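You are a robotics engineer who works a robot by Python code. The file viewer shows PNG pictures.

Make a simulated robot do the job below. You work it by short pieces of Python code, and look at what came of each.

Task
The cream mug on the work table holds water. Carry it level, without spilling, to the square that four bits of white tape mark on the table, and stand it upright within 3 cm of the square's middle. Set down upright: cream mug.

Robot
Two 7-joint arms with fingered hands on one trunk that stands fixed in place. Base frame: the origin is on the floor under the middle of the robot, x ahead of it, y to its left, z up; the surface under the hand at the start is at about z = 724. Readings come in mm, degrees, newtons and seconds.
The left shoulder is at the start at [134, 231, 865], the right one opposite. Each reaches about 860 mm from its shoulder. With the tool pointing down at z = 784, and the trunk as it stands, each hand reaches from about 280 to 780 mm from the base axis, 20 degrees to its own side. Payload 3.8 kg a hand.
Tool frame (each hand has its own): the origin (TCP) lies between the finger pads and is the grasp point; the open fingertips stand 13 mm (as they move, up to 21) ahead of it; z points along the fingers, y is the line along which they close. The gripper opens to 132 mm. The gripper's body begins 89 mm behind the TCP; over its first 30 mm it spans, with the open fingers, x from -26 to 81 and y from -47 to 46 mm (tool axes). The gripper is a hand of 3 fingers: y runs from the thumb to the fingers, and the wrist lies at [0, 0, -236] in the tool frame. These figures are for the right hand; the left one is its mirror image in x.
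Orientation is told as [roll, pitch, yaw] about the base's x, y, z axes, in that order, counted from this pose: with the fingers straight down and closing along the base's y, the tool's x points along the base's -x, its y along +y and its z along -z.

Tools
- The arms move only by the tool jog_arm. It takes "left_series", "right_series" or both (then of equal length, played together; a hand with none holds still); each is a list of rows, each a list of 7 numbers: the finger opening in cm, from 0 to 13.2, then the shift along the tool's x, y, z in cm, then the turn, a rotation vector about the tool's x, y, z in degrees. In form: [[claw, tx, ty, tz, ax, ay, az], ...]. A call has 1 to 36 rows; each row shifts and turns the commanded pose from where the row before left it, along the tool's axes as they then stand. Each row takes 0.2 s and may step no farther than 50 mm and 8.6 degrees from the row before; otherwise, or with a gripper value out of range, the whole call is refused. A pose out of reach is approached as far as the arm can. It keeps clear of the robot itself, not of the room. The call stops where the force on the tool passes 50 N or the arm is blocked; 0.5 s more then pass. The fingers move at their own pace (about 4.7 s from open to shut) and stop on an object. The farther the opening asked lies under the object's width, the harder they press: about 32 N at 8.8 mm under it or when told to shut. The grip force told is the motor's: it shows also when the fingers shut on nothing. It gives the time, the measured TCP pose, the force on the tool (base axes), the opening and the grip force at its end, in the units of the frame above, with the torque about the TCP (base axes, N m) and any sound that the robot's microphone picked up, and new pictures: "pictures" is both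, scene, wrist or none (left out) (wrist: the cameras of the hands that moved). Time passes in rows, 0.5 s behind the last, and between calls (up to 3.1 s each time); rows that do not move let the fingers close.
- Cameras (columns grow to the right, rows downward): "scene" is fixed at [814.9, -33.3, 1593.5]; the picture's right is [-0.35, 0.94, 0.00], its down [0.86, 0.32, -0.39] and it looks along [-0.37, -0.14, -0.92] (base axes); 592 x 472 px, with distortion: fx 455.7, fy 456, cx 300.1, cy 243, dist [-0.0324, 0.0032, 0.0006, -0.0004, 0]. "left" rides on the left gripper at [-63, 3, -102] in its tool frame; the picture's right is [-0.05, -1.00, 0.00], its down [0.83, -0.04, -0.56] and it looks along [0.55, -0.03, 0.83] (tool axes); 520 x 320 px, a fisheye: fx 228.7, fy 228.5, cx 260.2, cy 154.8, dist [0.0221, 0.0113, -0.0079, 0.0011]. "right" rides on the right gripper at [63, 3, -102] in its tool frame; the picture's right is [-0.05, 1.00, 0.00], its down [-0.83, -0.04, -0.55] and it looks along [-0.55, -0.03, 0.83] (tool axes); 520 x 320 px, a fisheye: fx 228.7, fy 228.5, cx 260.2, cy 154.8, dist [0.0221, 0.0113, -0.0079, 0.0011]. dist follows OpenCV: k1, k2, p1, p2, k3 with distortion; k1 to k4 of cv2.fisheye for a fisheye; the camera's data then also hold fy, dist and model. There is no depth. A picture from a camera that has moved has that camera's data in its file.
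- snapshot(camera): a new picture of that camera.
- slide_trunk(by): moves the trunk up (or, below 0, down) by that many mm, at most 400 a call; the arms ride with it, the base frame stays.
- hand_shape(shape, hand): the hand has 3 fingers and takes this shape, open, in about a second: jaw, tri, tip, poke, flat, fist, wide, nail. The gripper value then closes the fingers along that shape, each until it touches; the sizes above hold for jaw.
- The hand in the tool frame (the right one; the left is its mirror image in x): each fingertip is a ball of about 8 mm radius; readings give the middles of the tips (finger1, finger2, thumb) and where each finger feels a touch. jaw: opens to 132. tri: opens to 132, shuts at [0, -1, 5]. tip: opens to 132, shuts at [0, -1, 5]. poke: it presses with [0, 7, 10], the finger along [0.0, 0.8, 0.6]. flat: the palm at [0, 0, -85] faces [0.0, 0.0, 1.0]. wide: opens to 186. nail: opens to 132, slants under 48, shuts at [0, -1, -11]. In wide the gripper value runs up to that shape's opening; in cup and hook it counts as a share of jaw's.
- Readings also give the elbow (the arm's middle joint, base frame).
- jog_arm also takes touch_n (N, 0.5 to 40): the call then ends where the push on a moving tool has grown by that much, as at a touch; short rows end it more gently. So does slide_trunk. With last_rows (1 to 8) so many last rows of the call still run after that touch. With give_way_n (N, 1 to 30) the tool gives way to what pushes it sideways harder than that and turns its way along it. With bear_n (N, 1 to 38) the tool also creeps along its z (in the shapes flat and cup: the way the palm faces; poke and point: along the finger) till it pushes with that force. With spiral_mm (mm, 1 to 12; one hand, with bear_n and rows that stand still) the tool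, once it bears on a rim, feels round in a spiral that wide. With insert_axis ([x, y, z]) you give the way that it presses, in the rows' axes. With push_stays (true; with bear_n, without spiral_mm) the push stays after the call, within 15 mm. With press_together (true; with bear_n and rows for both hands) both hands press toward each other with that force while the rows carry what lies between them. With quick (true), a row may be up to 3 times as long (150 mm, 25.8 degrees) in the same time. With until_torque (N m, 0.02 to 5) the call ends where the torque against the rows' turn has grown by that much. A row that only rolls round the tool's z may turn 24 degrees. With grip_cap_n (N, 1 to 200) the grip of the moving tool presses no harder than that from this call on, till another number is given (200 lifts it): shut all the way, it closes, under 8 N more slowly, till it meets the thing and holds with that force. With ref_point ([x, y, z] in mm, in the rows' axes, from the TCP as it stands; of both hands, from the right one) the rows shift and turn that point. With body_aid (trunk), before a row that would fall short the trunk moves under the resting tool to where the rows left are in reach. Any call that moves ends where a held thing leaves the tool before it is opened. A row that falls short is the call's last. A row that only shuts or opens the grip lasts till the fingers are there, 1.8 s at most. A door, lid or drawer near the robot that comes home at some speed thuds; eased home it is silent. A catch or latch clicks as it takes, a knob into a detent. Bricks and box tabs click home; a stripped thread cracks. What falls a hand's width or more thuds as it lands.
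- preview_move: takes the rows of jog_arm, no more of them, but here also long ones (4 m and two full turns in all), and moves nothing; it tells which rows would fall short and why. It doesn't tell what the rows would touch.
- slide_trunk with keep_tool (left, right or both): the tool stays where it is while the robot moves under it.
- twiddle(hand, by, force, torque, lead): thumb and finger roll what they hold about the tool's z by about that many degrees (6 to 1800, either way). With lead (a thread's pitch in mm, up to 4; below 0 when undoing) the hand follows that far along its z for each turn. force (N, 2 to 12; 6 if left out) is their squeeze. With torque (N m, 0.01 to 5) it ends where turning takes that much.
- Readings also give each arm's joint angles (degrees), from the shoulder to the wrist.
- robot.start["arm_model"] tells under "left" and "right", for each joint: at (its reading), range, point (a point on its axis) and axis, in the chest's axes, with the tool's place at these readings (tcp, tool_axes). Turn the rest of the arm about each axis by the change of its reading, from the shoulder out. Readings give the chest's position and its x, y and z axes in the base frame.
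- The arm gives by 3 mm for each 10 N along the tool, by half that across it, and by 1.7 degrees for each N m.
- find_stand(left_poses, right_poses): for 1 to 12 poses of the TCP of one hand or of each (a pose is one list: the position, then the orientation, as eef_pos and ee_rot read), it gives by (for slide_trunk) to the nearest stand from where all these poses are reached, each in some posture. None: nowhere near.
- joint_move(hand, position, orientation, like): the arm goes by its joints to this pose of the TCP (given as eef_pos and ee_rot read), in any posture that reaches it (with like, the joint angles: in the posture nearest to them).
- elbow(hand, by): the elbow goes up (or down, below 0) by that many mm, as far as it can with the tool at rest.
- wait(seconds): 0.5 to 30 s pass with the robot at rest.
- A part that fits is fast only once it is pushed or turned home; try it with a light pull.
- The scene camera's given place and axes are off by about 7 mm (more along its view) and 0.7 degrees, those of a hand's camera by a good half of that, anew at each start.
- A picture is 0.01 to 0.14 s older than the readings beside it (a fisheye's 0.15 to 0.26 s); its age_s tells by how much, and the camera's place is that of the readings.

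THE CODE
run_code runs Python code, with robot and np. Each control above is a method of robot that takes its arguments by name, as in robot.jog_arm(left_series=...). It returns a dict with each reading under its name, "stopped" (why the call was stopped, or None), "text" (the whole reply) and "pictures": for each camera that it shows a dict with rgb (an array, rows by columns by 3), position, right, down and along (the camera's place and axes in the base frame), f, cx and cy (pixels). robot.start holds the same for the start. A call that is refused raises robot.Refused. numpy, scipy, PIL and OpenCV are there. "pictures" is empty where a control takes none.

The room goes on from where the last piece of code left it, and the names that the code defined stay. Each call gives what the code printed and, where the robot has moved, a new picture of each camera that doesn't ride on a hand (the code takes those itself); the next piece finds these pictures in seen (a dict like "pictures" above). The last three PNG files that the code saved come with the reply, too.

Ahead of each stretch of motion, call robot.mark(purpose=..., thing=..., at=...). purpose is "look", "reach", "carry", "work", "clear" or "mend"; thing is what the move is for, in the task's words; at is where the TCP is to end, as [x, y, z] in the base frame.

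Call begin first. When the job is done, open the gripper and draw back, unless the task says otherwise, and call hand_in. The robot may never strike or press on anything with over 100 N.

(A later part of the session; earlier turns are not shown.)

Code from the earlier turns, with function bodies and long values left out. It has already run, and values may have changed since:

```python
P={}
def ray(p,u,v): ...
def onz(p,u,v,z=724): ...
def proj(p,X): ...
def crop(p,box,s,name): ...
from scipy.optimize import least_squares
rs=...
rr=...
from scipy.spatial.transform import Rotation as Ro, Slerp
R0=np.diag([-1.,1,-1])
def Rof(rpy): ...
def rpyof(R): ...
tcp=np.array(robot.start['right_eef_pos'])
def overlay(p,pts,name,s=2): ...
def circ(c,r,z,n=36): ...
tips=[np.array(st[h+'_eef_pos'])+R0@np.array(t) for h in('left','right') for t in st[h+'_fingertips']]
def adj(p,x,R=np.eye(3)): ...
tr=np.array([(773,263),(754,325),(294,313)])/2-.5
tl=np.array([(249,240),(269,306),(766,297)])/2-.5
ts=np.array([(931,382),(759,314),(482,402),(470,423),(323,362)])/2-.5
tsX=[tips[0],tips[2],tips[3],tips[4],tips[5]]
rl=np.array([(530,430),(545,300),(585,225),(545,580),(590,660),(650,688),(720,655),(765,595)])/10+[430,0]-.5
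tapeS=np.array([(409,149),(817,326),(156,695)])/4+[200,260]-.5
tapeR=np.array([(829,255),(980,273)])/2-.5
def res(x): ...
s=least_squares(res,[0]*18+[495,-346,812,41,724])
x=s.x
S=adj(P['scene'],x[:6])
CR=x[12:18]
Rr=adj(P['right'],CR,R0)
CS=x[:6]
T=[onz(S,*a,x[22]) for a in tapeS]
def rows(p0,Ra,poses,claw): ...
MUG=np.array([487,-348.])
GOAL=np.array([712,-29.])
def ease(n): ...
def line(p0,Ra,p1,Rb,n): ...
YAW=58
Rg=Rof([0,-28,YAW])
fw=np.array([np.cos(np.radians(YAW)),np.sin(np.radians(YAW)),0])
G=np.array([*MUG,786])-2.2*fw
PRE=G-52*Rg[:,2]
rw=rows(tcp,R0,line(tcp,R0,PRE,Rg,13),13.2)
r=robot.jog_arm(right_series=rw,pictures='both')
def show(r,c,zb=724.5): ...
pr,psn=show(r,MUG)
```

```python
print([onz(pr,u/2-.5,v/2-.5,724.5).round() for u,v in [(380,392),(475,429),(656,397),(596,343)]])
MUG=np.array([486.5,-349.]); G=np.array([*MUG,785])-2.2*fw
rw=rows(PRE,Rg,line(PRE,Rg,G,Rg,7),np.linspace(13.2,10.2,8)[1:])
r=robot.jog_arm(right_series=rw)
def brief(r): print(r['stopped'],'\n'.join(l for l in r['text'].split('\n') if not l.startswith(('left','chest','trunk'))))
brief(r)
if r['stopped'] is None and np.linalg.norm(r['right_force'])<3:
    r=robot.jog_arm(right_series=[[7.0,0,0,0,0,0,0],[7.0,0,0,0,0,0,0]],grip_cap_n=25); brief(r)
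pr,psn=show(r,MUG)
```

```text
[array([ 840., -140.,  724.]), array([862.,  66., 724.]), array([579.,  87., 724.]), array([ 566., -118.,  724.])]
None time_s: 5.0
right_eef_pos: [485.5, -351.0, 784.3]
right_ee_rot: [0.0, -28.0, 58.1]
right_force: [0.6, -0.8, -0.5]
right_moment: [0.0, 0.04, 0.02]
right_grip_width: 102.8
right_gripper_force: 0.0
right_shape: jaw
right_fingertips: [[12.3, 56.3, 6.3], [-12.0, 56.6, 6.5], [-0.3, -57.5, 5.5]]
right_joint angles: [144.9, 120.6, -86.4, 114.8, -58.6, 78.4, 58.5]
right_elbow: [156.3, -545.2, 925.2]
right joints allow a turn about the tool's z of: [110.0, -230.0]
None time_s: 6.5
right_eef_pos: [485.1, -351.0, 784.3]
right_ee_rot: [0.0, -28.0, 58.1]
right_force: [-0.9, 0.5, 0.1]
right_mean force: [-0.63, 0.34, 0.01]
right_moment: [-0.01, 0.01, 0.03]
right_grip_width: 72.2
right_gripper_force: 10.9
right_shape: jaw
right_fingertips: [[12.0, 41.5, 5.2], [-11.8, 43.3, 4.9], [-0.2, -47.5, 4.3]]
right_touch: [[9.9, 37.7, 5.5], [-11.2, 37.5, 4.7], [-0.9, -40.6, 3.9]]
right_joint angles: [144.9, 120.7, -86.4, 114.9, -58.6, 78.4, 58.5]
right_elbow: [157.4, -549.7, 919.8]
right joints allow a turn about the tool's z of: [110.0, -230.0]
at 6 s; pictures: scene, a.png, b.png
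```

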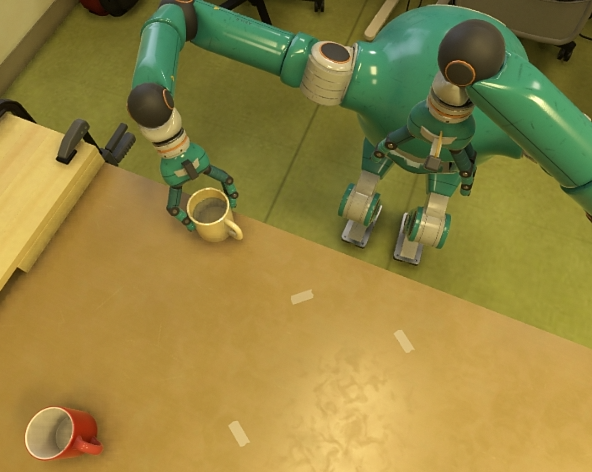

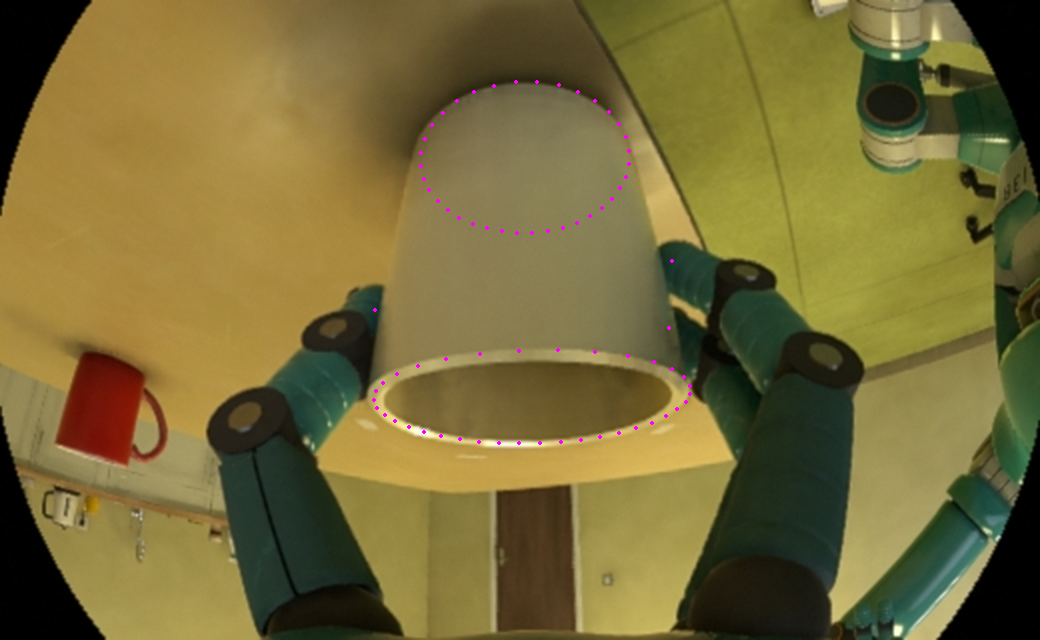

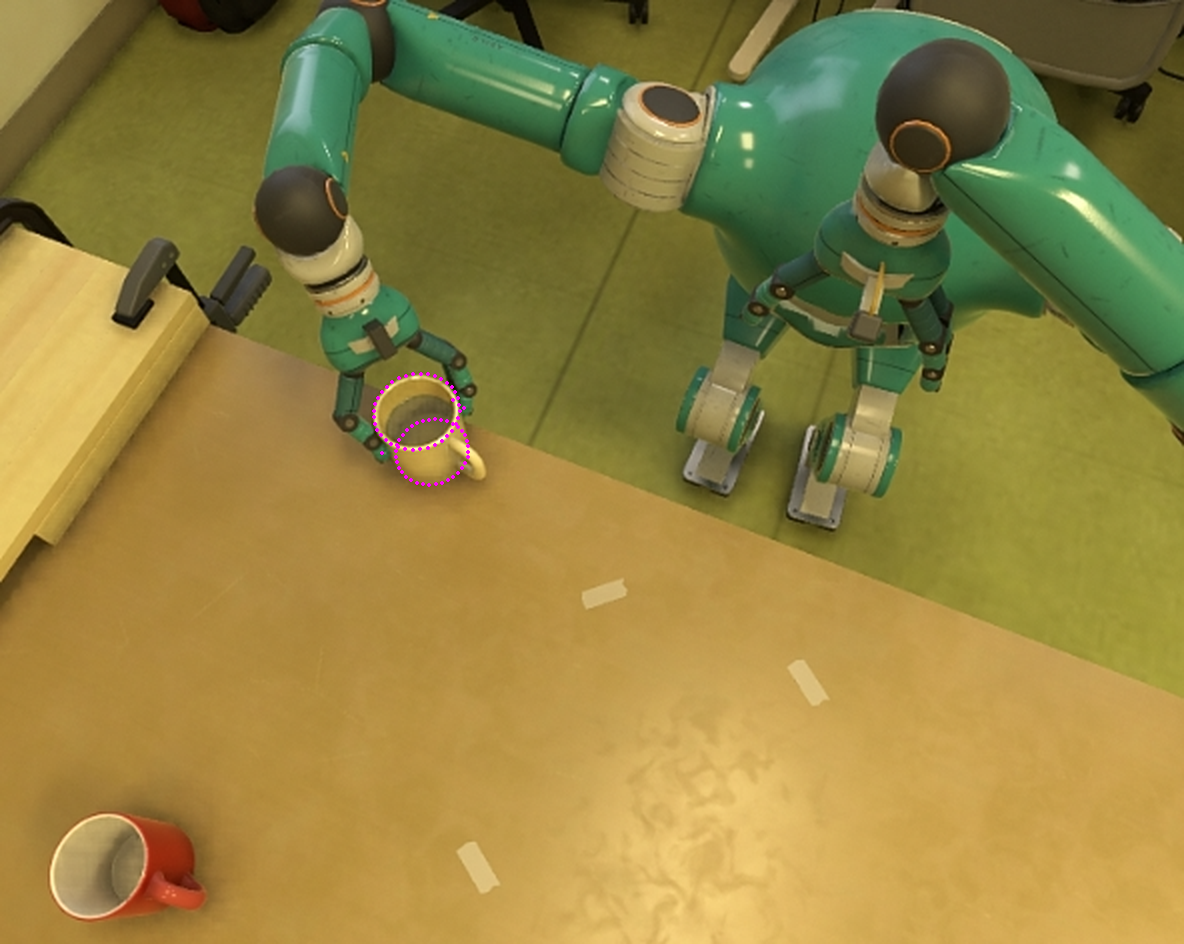

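```python
GOAL=np.array([711.5,-27.5]); E=np.array([*GOAL,785])-2.2*fw
robot.mark(purpose='carry',thing='cream mug',at=[float(v) for v in E])
UP=G+[0,0,35]
rw=[[6.0,0,0,0,0,0,0]]+rows(G,Rg,line(G,Rg,UP,Rg,7),6.0)
r=robot.jog_arm(right_series=rw,grip_cap_n=25); brief(r)
pr,psn=show(r,MUG,724.5+r['right_eef_pos'][2]-784.3)
```

```text
None time_s: 8.5
right_eef_pos: [484.7, -350.6, 818.3]
right_ee_rot: [0.0, -28.0, 58.1]
right_force: [-0.4, -0.2, -4.3]
right_moment: [0.01, 0.03, -0.02]
right_grip_width: 71.1
right_gripper_force: 25.0
right_shape: jaw
right_fingertips: [[12.0, 41.5, 5.2], [-11.8, 41.5, 5.0], [-0.2, -47.5, 4.3]]
right_touch: [[10.3, 36.5, 6.6], [-10.9, 37.4, 5.3], [-0.9, -41.3, 4.1]]
right_joint angles: [146.2, 119.0, -81.6, 111.9, -57.0, 83.9, 60.4]
right_elbow: [161.7, -546.9, 925.7]
right joints allow a turn about the tool's z of: [110.0, -230.0]
at 8 s; pictures: scene, a.png, b.png
```

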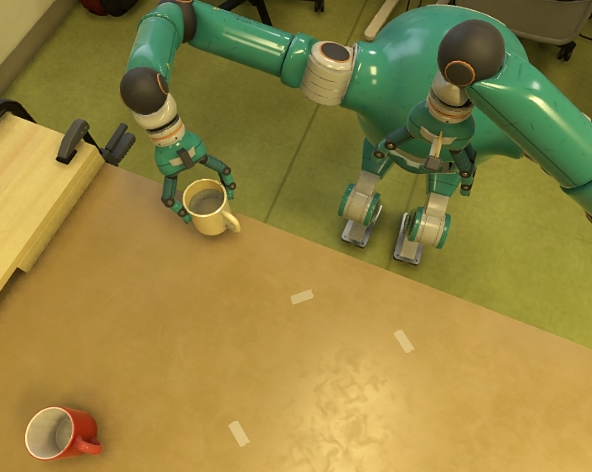

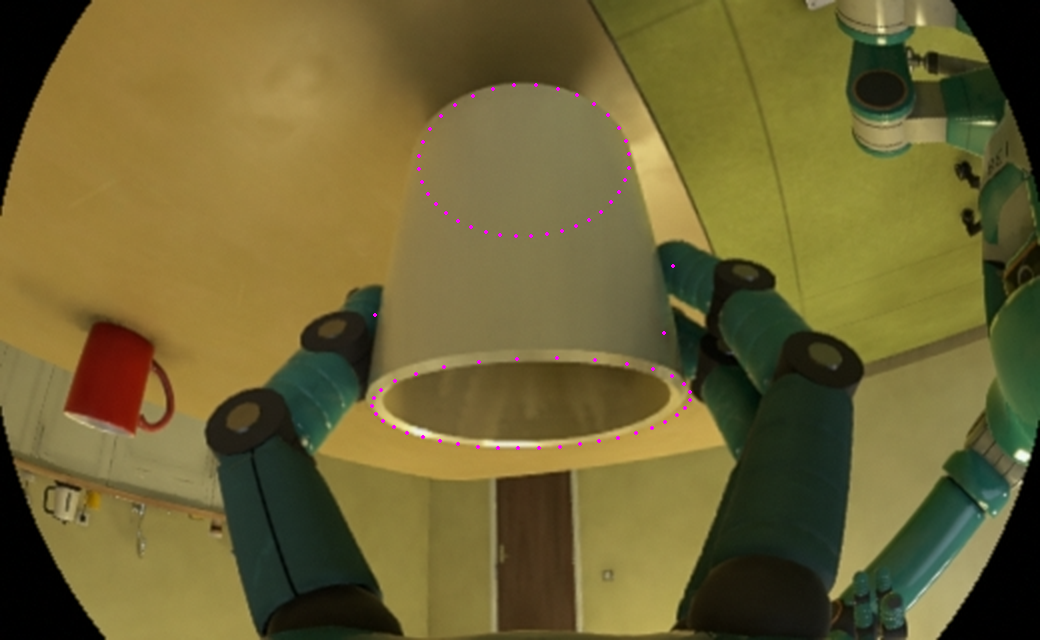

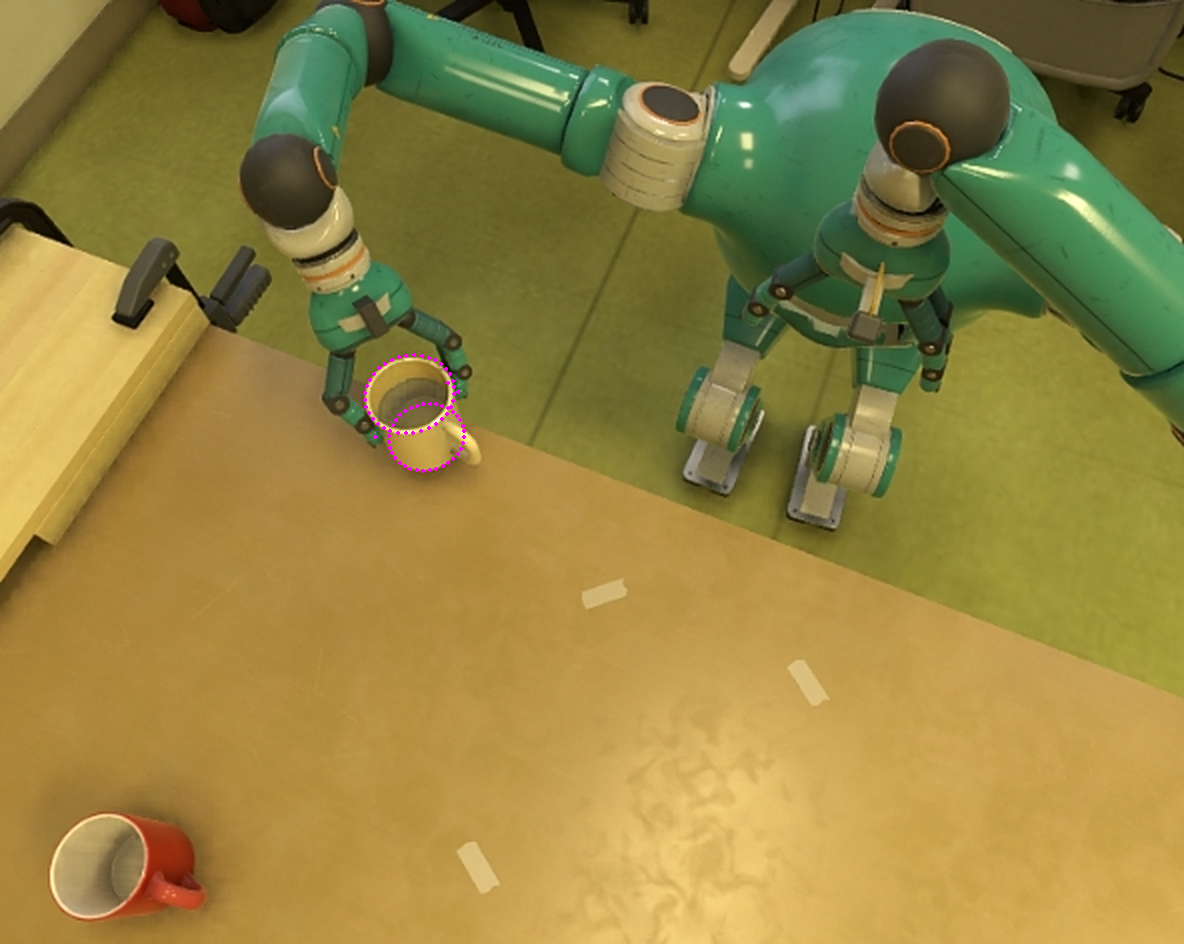

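```python
mj=lambda t:(lambda t:10*t**3-15*t**4+6*t**5)(np.clip(t,0,1))
n=26; OV=E+[0,0,12]; ps=[]
for i in range(1,n+1):
    q=UP+(OV-UP)*mj(i/25); q[2]=UP[2]+(OV[2]-UP[2])*mj((i-16)/10); ps.append((q,Rg))
rw=rows(UP,Rg,ps,6.0)
pv=robot.preview_move(right_series=rw)['text']; print(pv)
if 'every row is in reach' in pv:
    r=robot.jog_arm(right_series=rw); brief(r)
    pr,psn=show(r,GOAL,724.5+r['right_eef_pos'][2]-784.3)
```

```text
every row is in reach
right fingertips at the last pose, as now bent (base frame): [[671.0, -15.0, 787.0], [682.0, 3.0, 798.0], [751.0, -54.0, 793.0]]
None time_s: 13.8
right_eef_pos: [711.0, -29.4, 797.0]
right_ee_rot: [0.0, -28.0, 58.1]
right_force: [0.5, 0.2, -5.3]
right_moment: [-0.04, -0.01, 0.0]
right_grip_width: 71.1
right_gripper_force: 25.2
right_shape: jaw
right_fingertips: [[12.0, 41.5, 5.2], [-11.8, 41.5, 5.0], [-0.2, -47.5, 4.3]]
right_touch: [[10.2, 36.3, 6.6], [-11.0, 37.0, 4.3], [-1.0, -41.3, 3.9]]
right_joint angles: [144.9, 53.0, -83.9, 68.4, -69.7, 71.1, 79.1]
right_elbow: [431.9, -319.6, 954.2]
right joints allow a turn about the tool's z of: [110.0, -250.0]
at 14 s; pictures: scene, a.png, b.png
```

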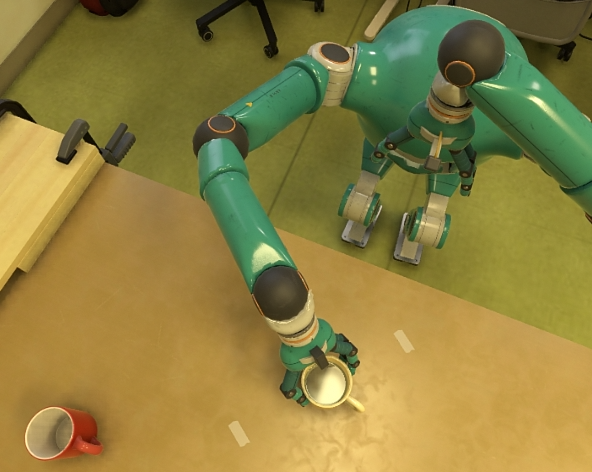

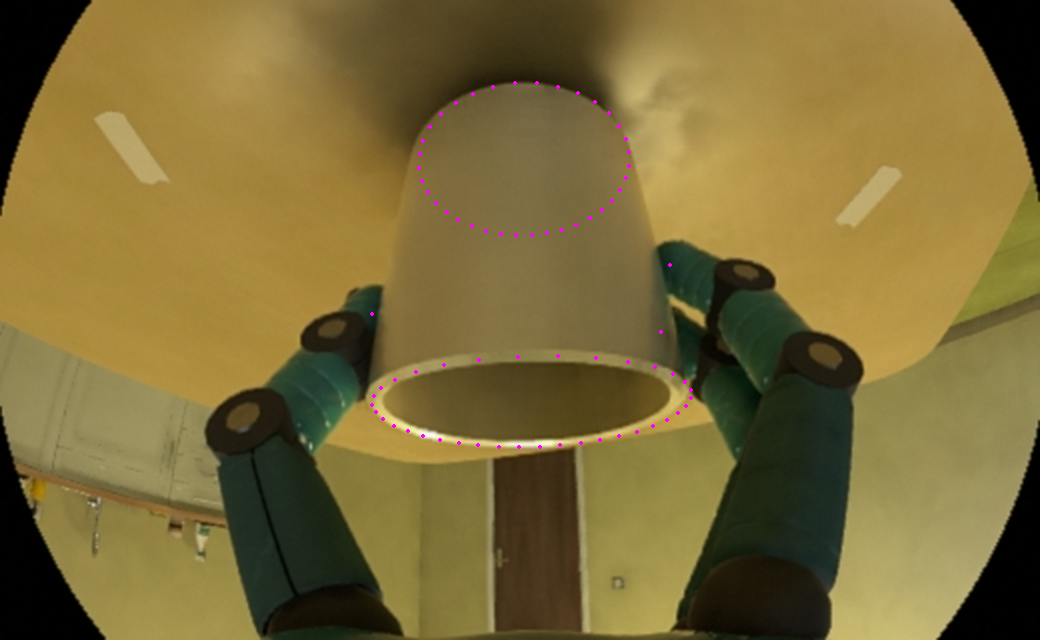

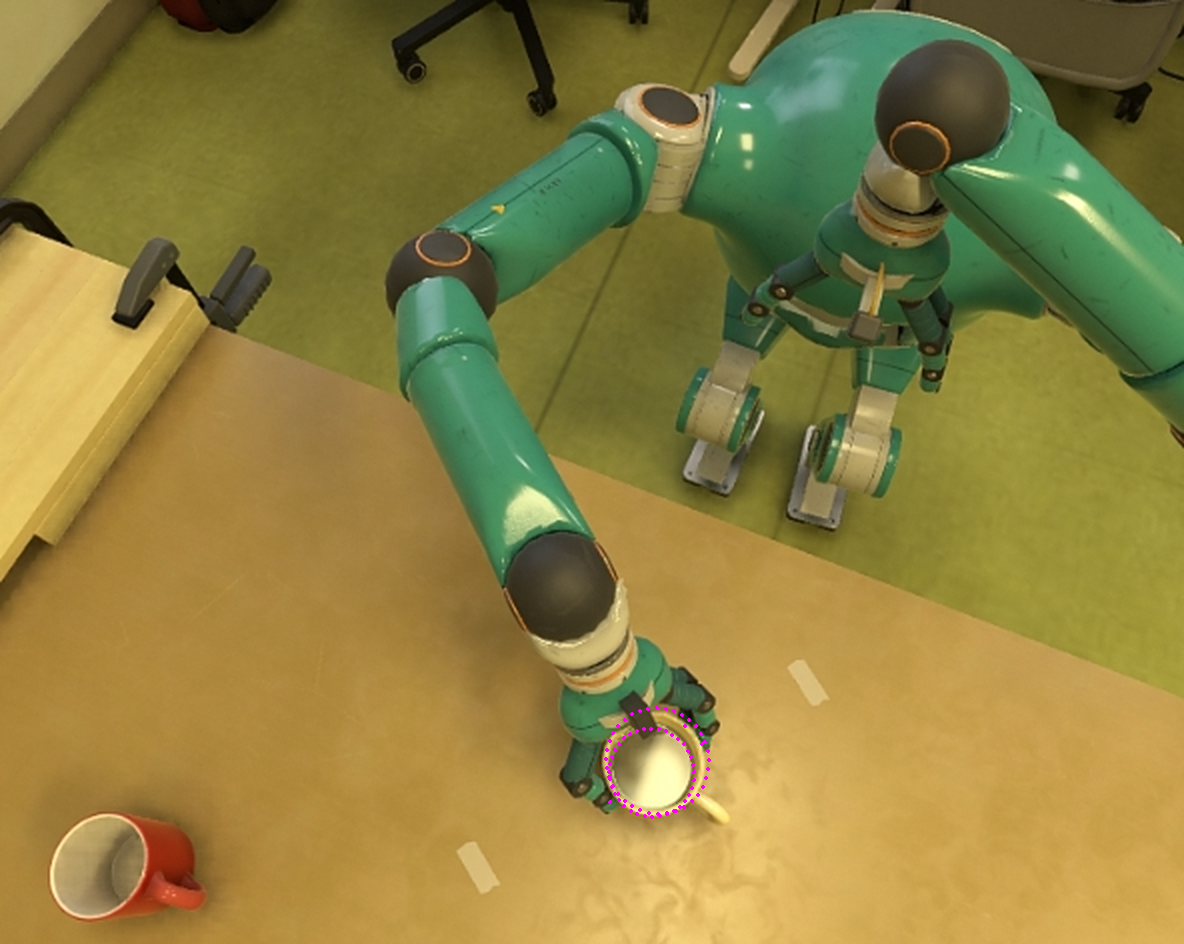

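```python
tt=[onz(pr,u/2-.5,v/2-.5,724.5) for u,v in [(131,149),(869,196)]]; print(np.round(tt),np.mean(tt,0))
dz=np.cumsum([2,3,3,2,1.5,1,1,1,1,1,1])
r=robot.jog_arm(right_series=rows(OV,Rg,[(OV-[0,0,d],Rg) for d in dz],6.0),touch_n=4); brief(r)
pr,psn=show(r,GOAL)
```

```text
[[ 837. -144.  724.]
 [ 579.   83.  724.]] [708.34122548 -30.32844788 724.5       ]
stopped in row 10 (right hand): the force on the tool changed by as much as was asked; the commanded pose now lies on the row's line, as far along as the tool got time_s: 16.3
right_eef_pos: [710.6, -30.3, 785.3]
right_ee_rot: [0.0, -27.9, 58.0]
right_force: [0.1, -0.9, -2.6]
right_moment: [0.02, 0.05, -0.02]
right_grip_width: 71.1
right_gripper_force: 24.6
right_shape: jaw
right_fingertips: [[12.0, 41.5, 5.2], [-11.8, 41.5, 5.0], [-0.2, -47.5, 4.3]]
right_touch: [[9.4, 37.5, 6.0], [-10.7, 37.5, 5.5], [-1.0, -40.8, 4.5]]
right_joint angles: [143.7, 53.4, -84.0, 69.8, -70.3, 69.8, 79.5]
right_elbow: [434.6, -327.1, 948.8]
right joints allow a turn about the tool's z of: [110.0, -250.0]
stopped in row 10 (right hand): the force on the tool changed by as much as was asked; the commanded pose now lies on the row's line, as far along as the tool got
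at 16 s; pictures: scene, a.png, b.png
```

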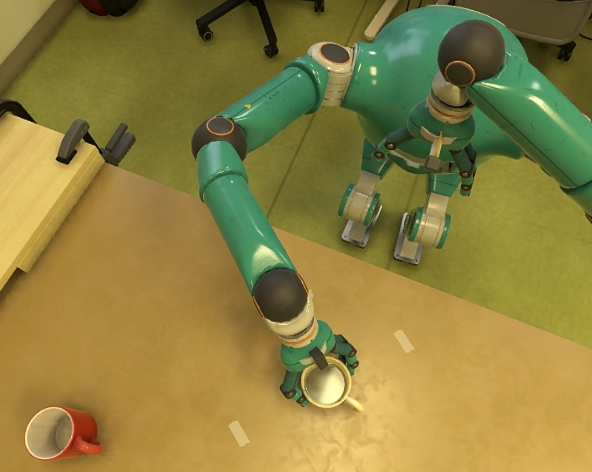

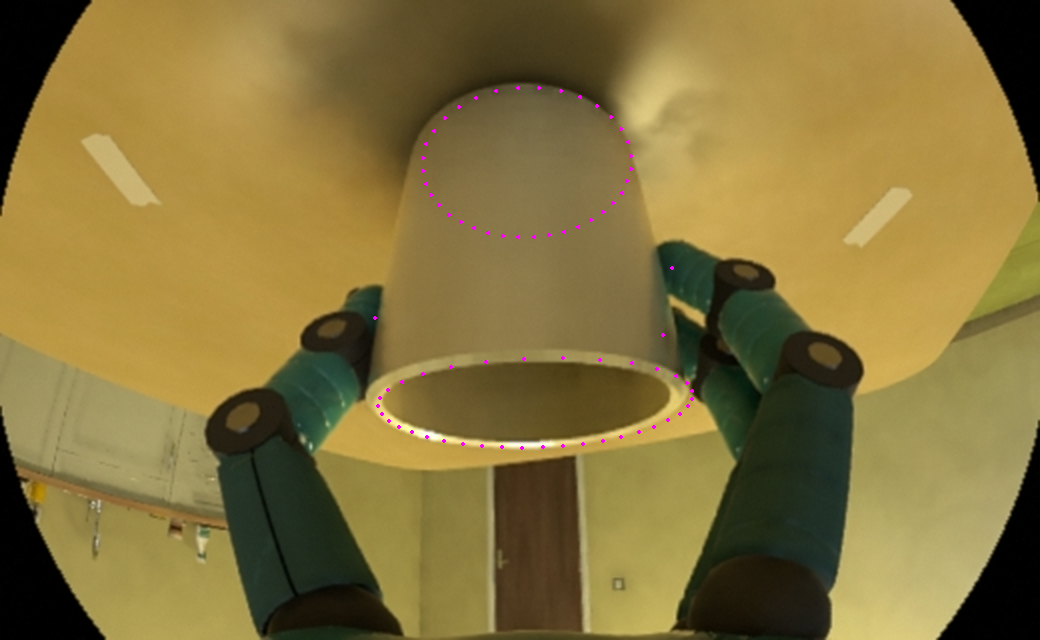

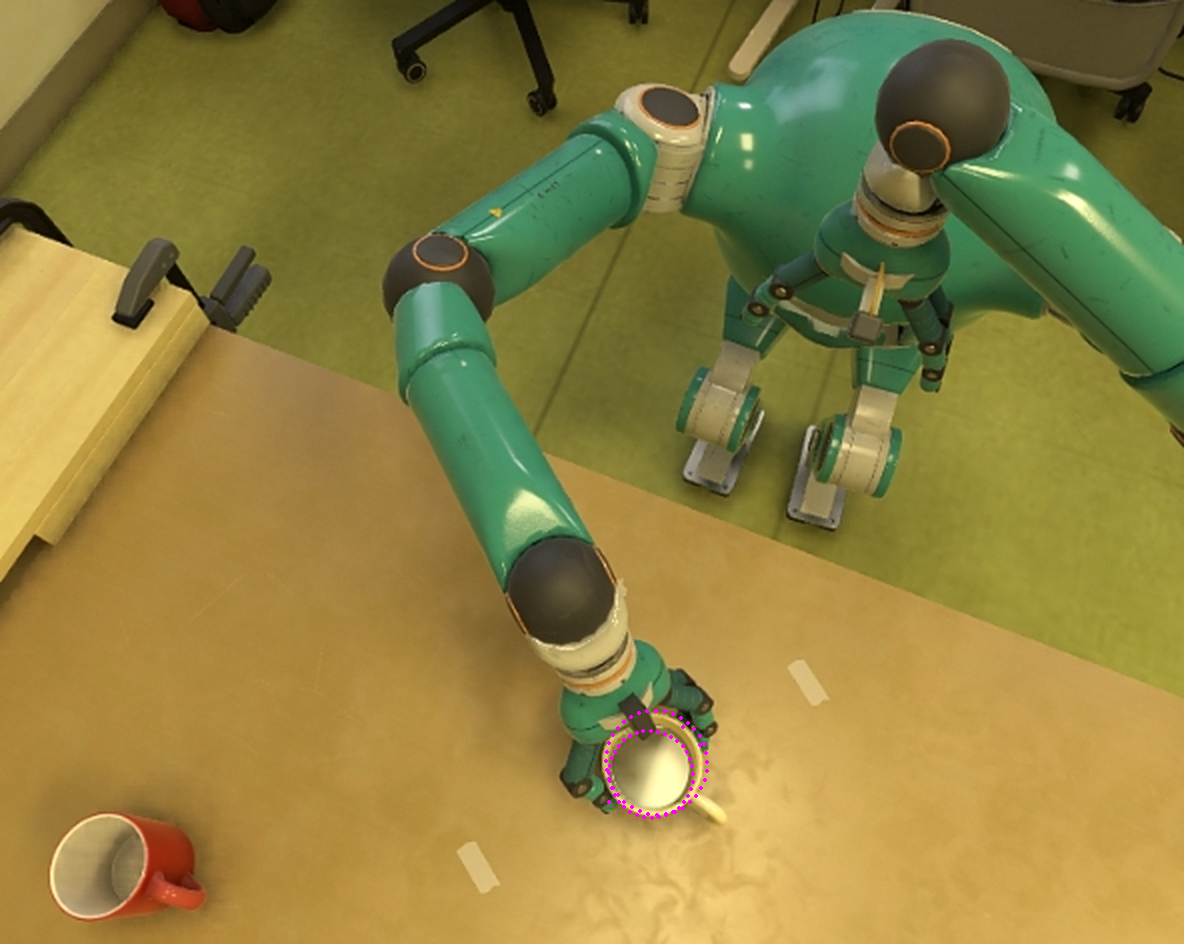

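```python
C=np.array(r['right_eef_pos']); C1=C-[0,0,0.8]; B=C1-125*Rg[:,2]
robot.mark(purpose='clear',thing='cream mug',at=[float(v) for v in B])
ps=[(C1,Rg),(C1,Rg)]+line(C1,Rg,B,Rg,10)
rw=rows(C,Rg,ps,[6.0,10.8]+list(np.minimum(13.2,10.8+.5*np.arange(1,11))))
rw[1]=[10.8,0,0,0,0,0,0]
r=robot.jog_arm(right_series=rw); brief(r)
pr,psn=show(r,GOAL)
crop(psn,(280,340,380,430),8,'c.png')
```

```text
None time_s: 20.2
right_eef_pos: [681.3, -80.4, 892.7]
right_ee_rot: [0.1, -27.9, 58.0]
right_force: [0.3, -0.1, -0.4]
right_moment: [0.01, -0.01, 0.0]
right_grip_width: 131.6
right_gripper_force: 0.1
right_shape: jaw
right_fingertips: [[12.2, 73.1, 4.1], [-11.7, 74.8, 4.4], [0.2, -76.3, 3.9]]
right_joint angles: [152.2, 59.8, -79.8, 69.0, -66.4, 82.7, 78.0]
right_elbow: [408.2, -352.2, 993.2]
right joints allow a turn about the tool's z of: [100.0, -250.0]
at 20 s; pictures: scene, a.png, b.png, c.png
```

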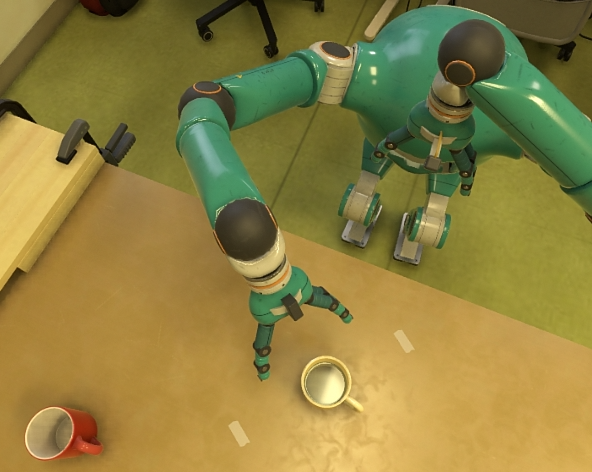

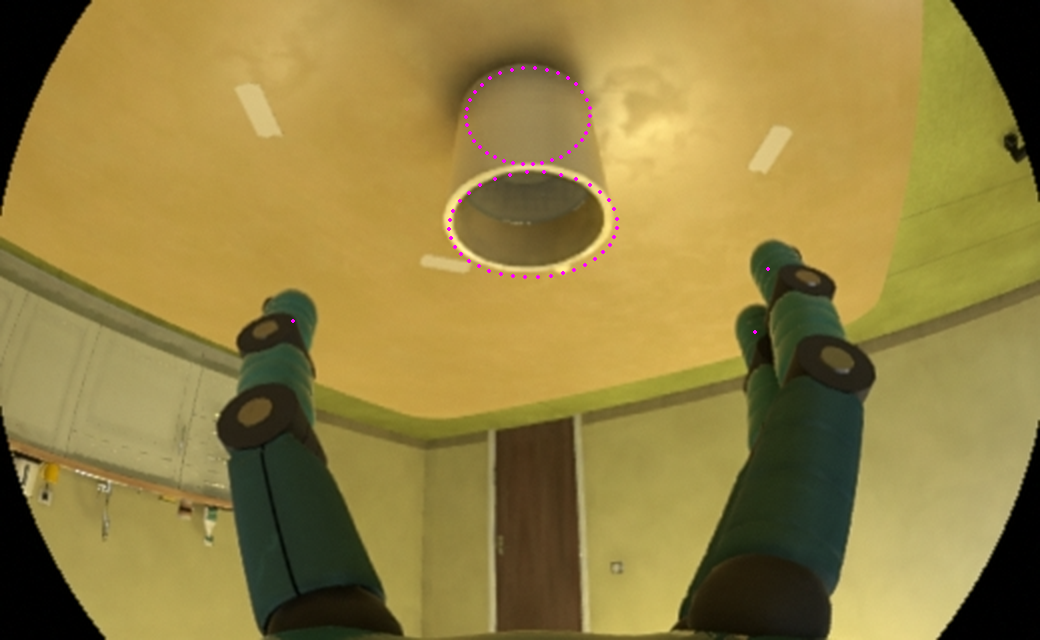

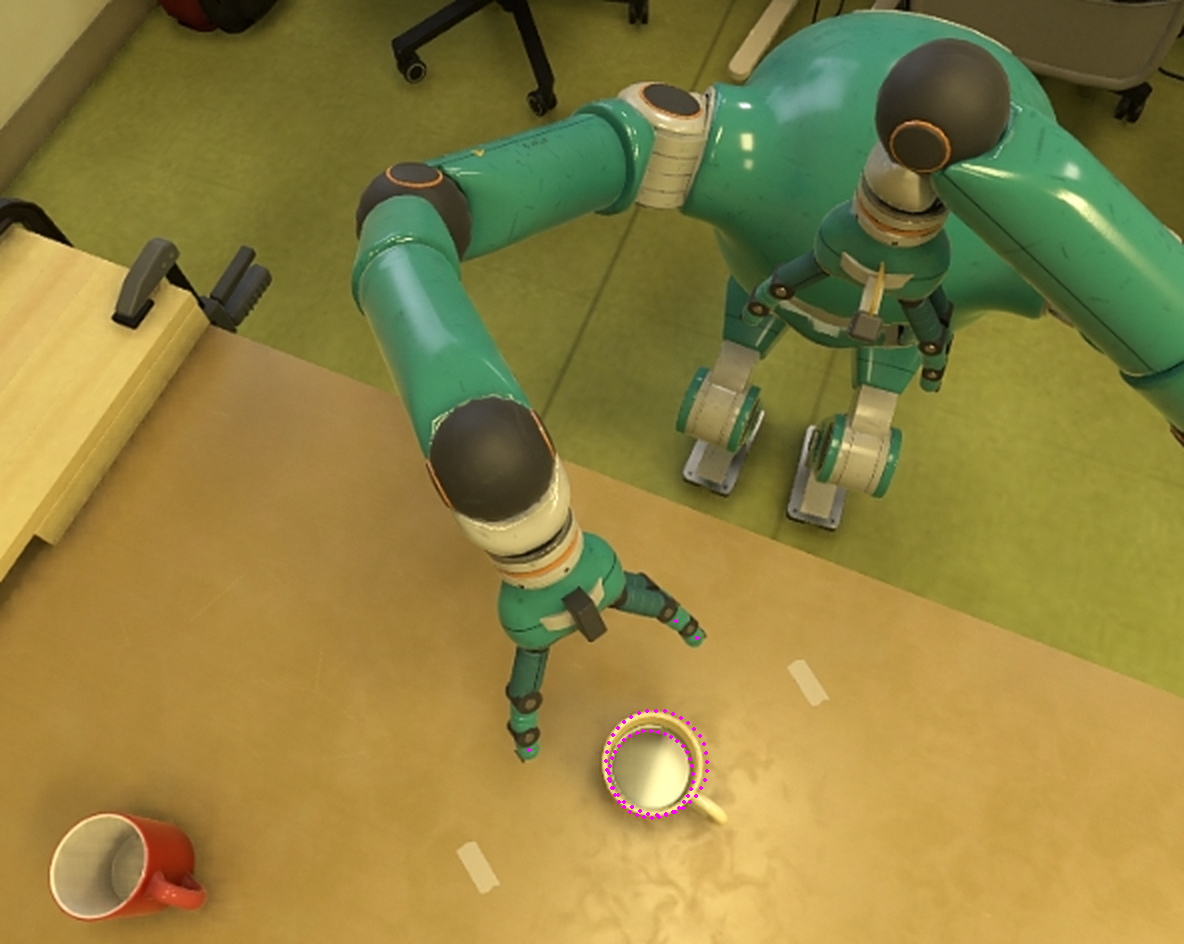

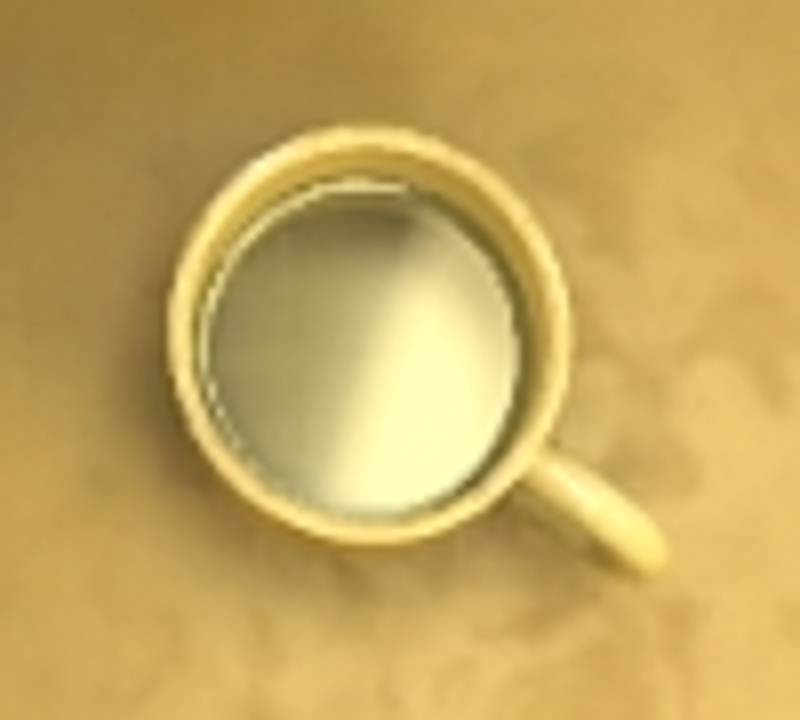

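Request:
hand_in()

```text
Handed in.
```

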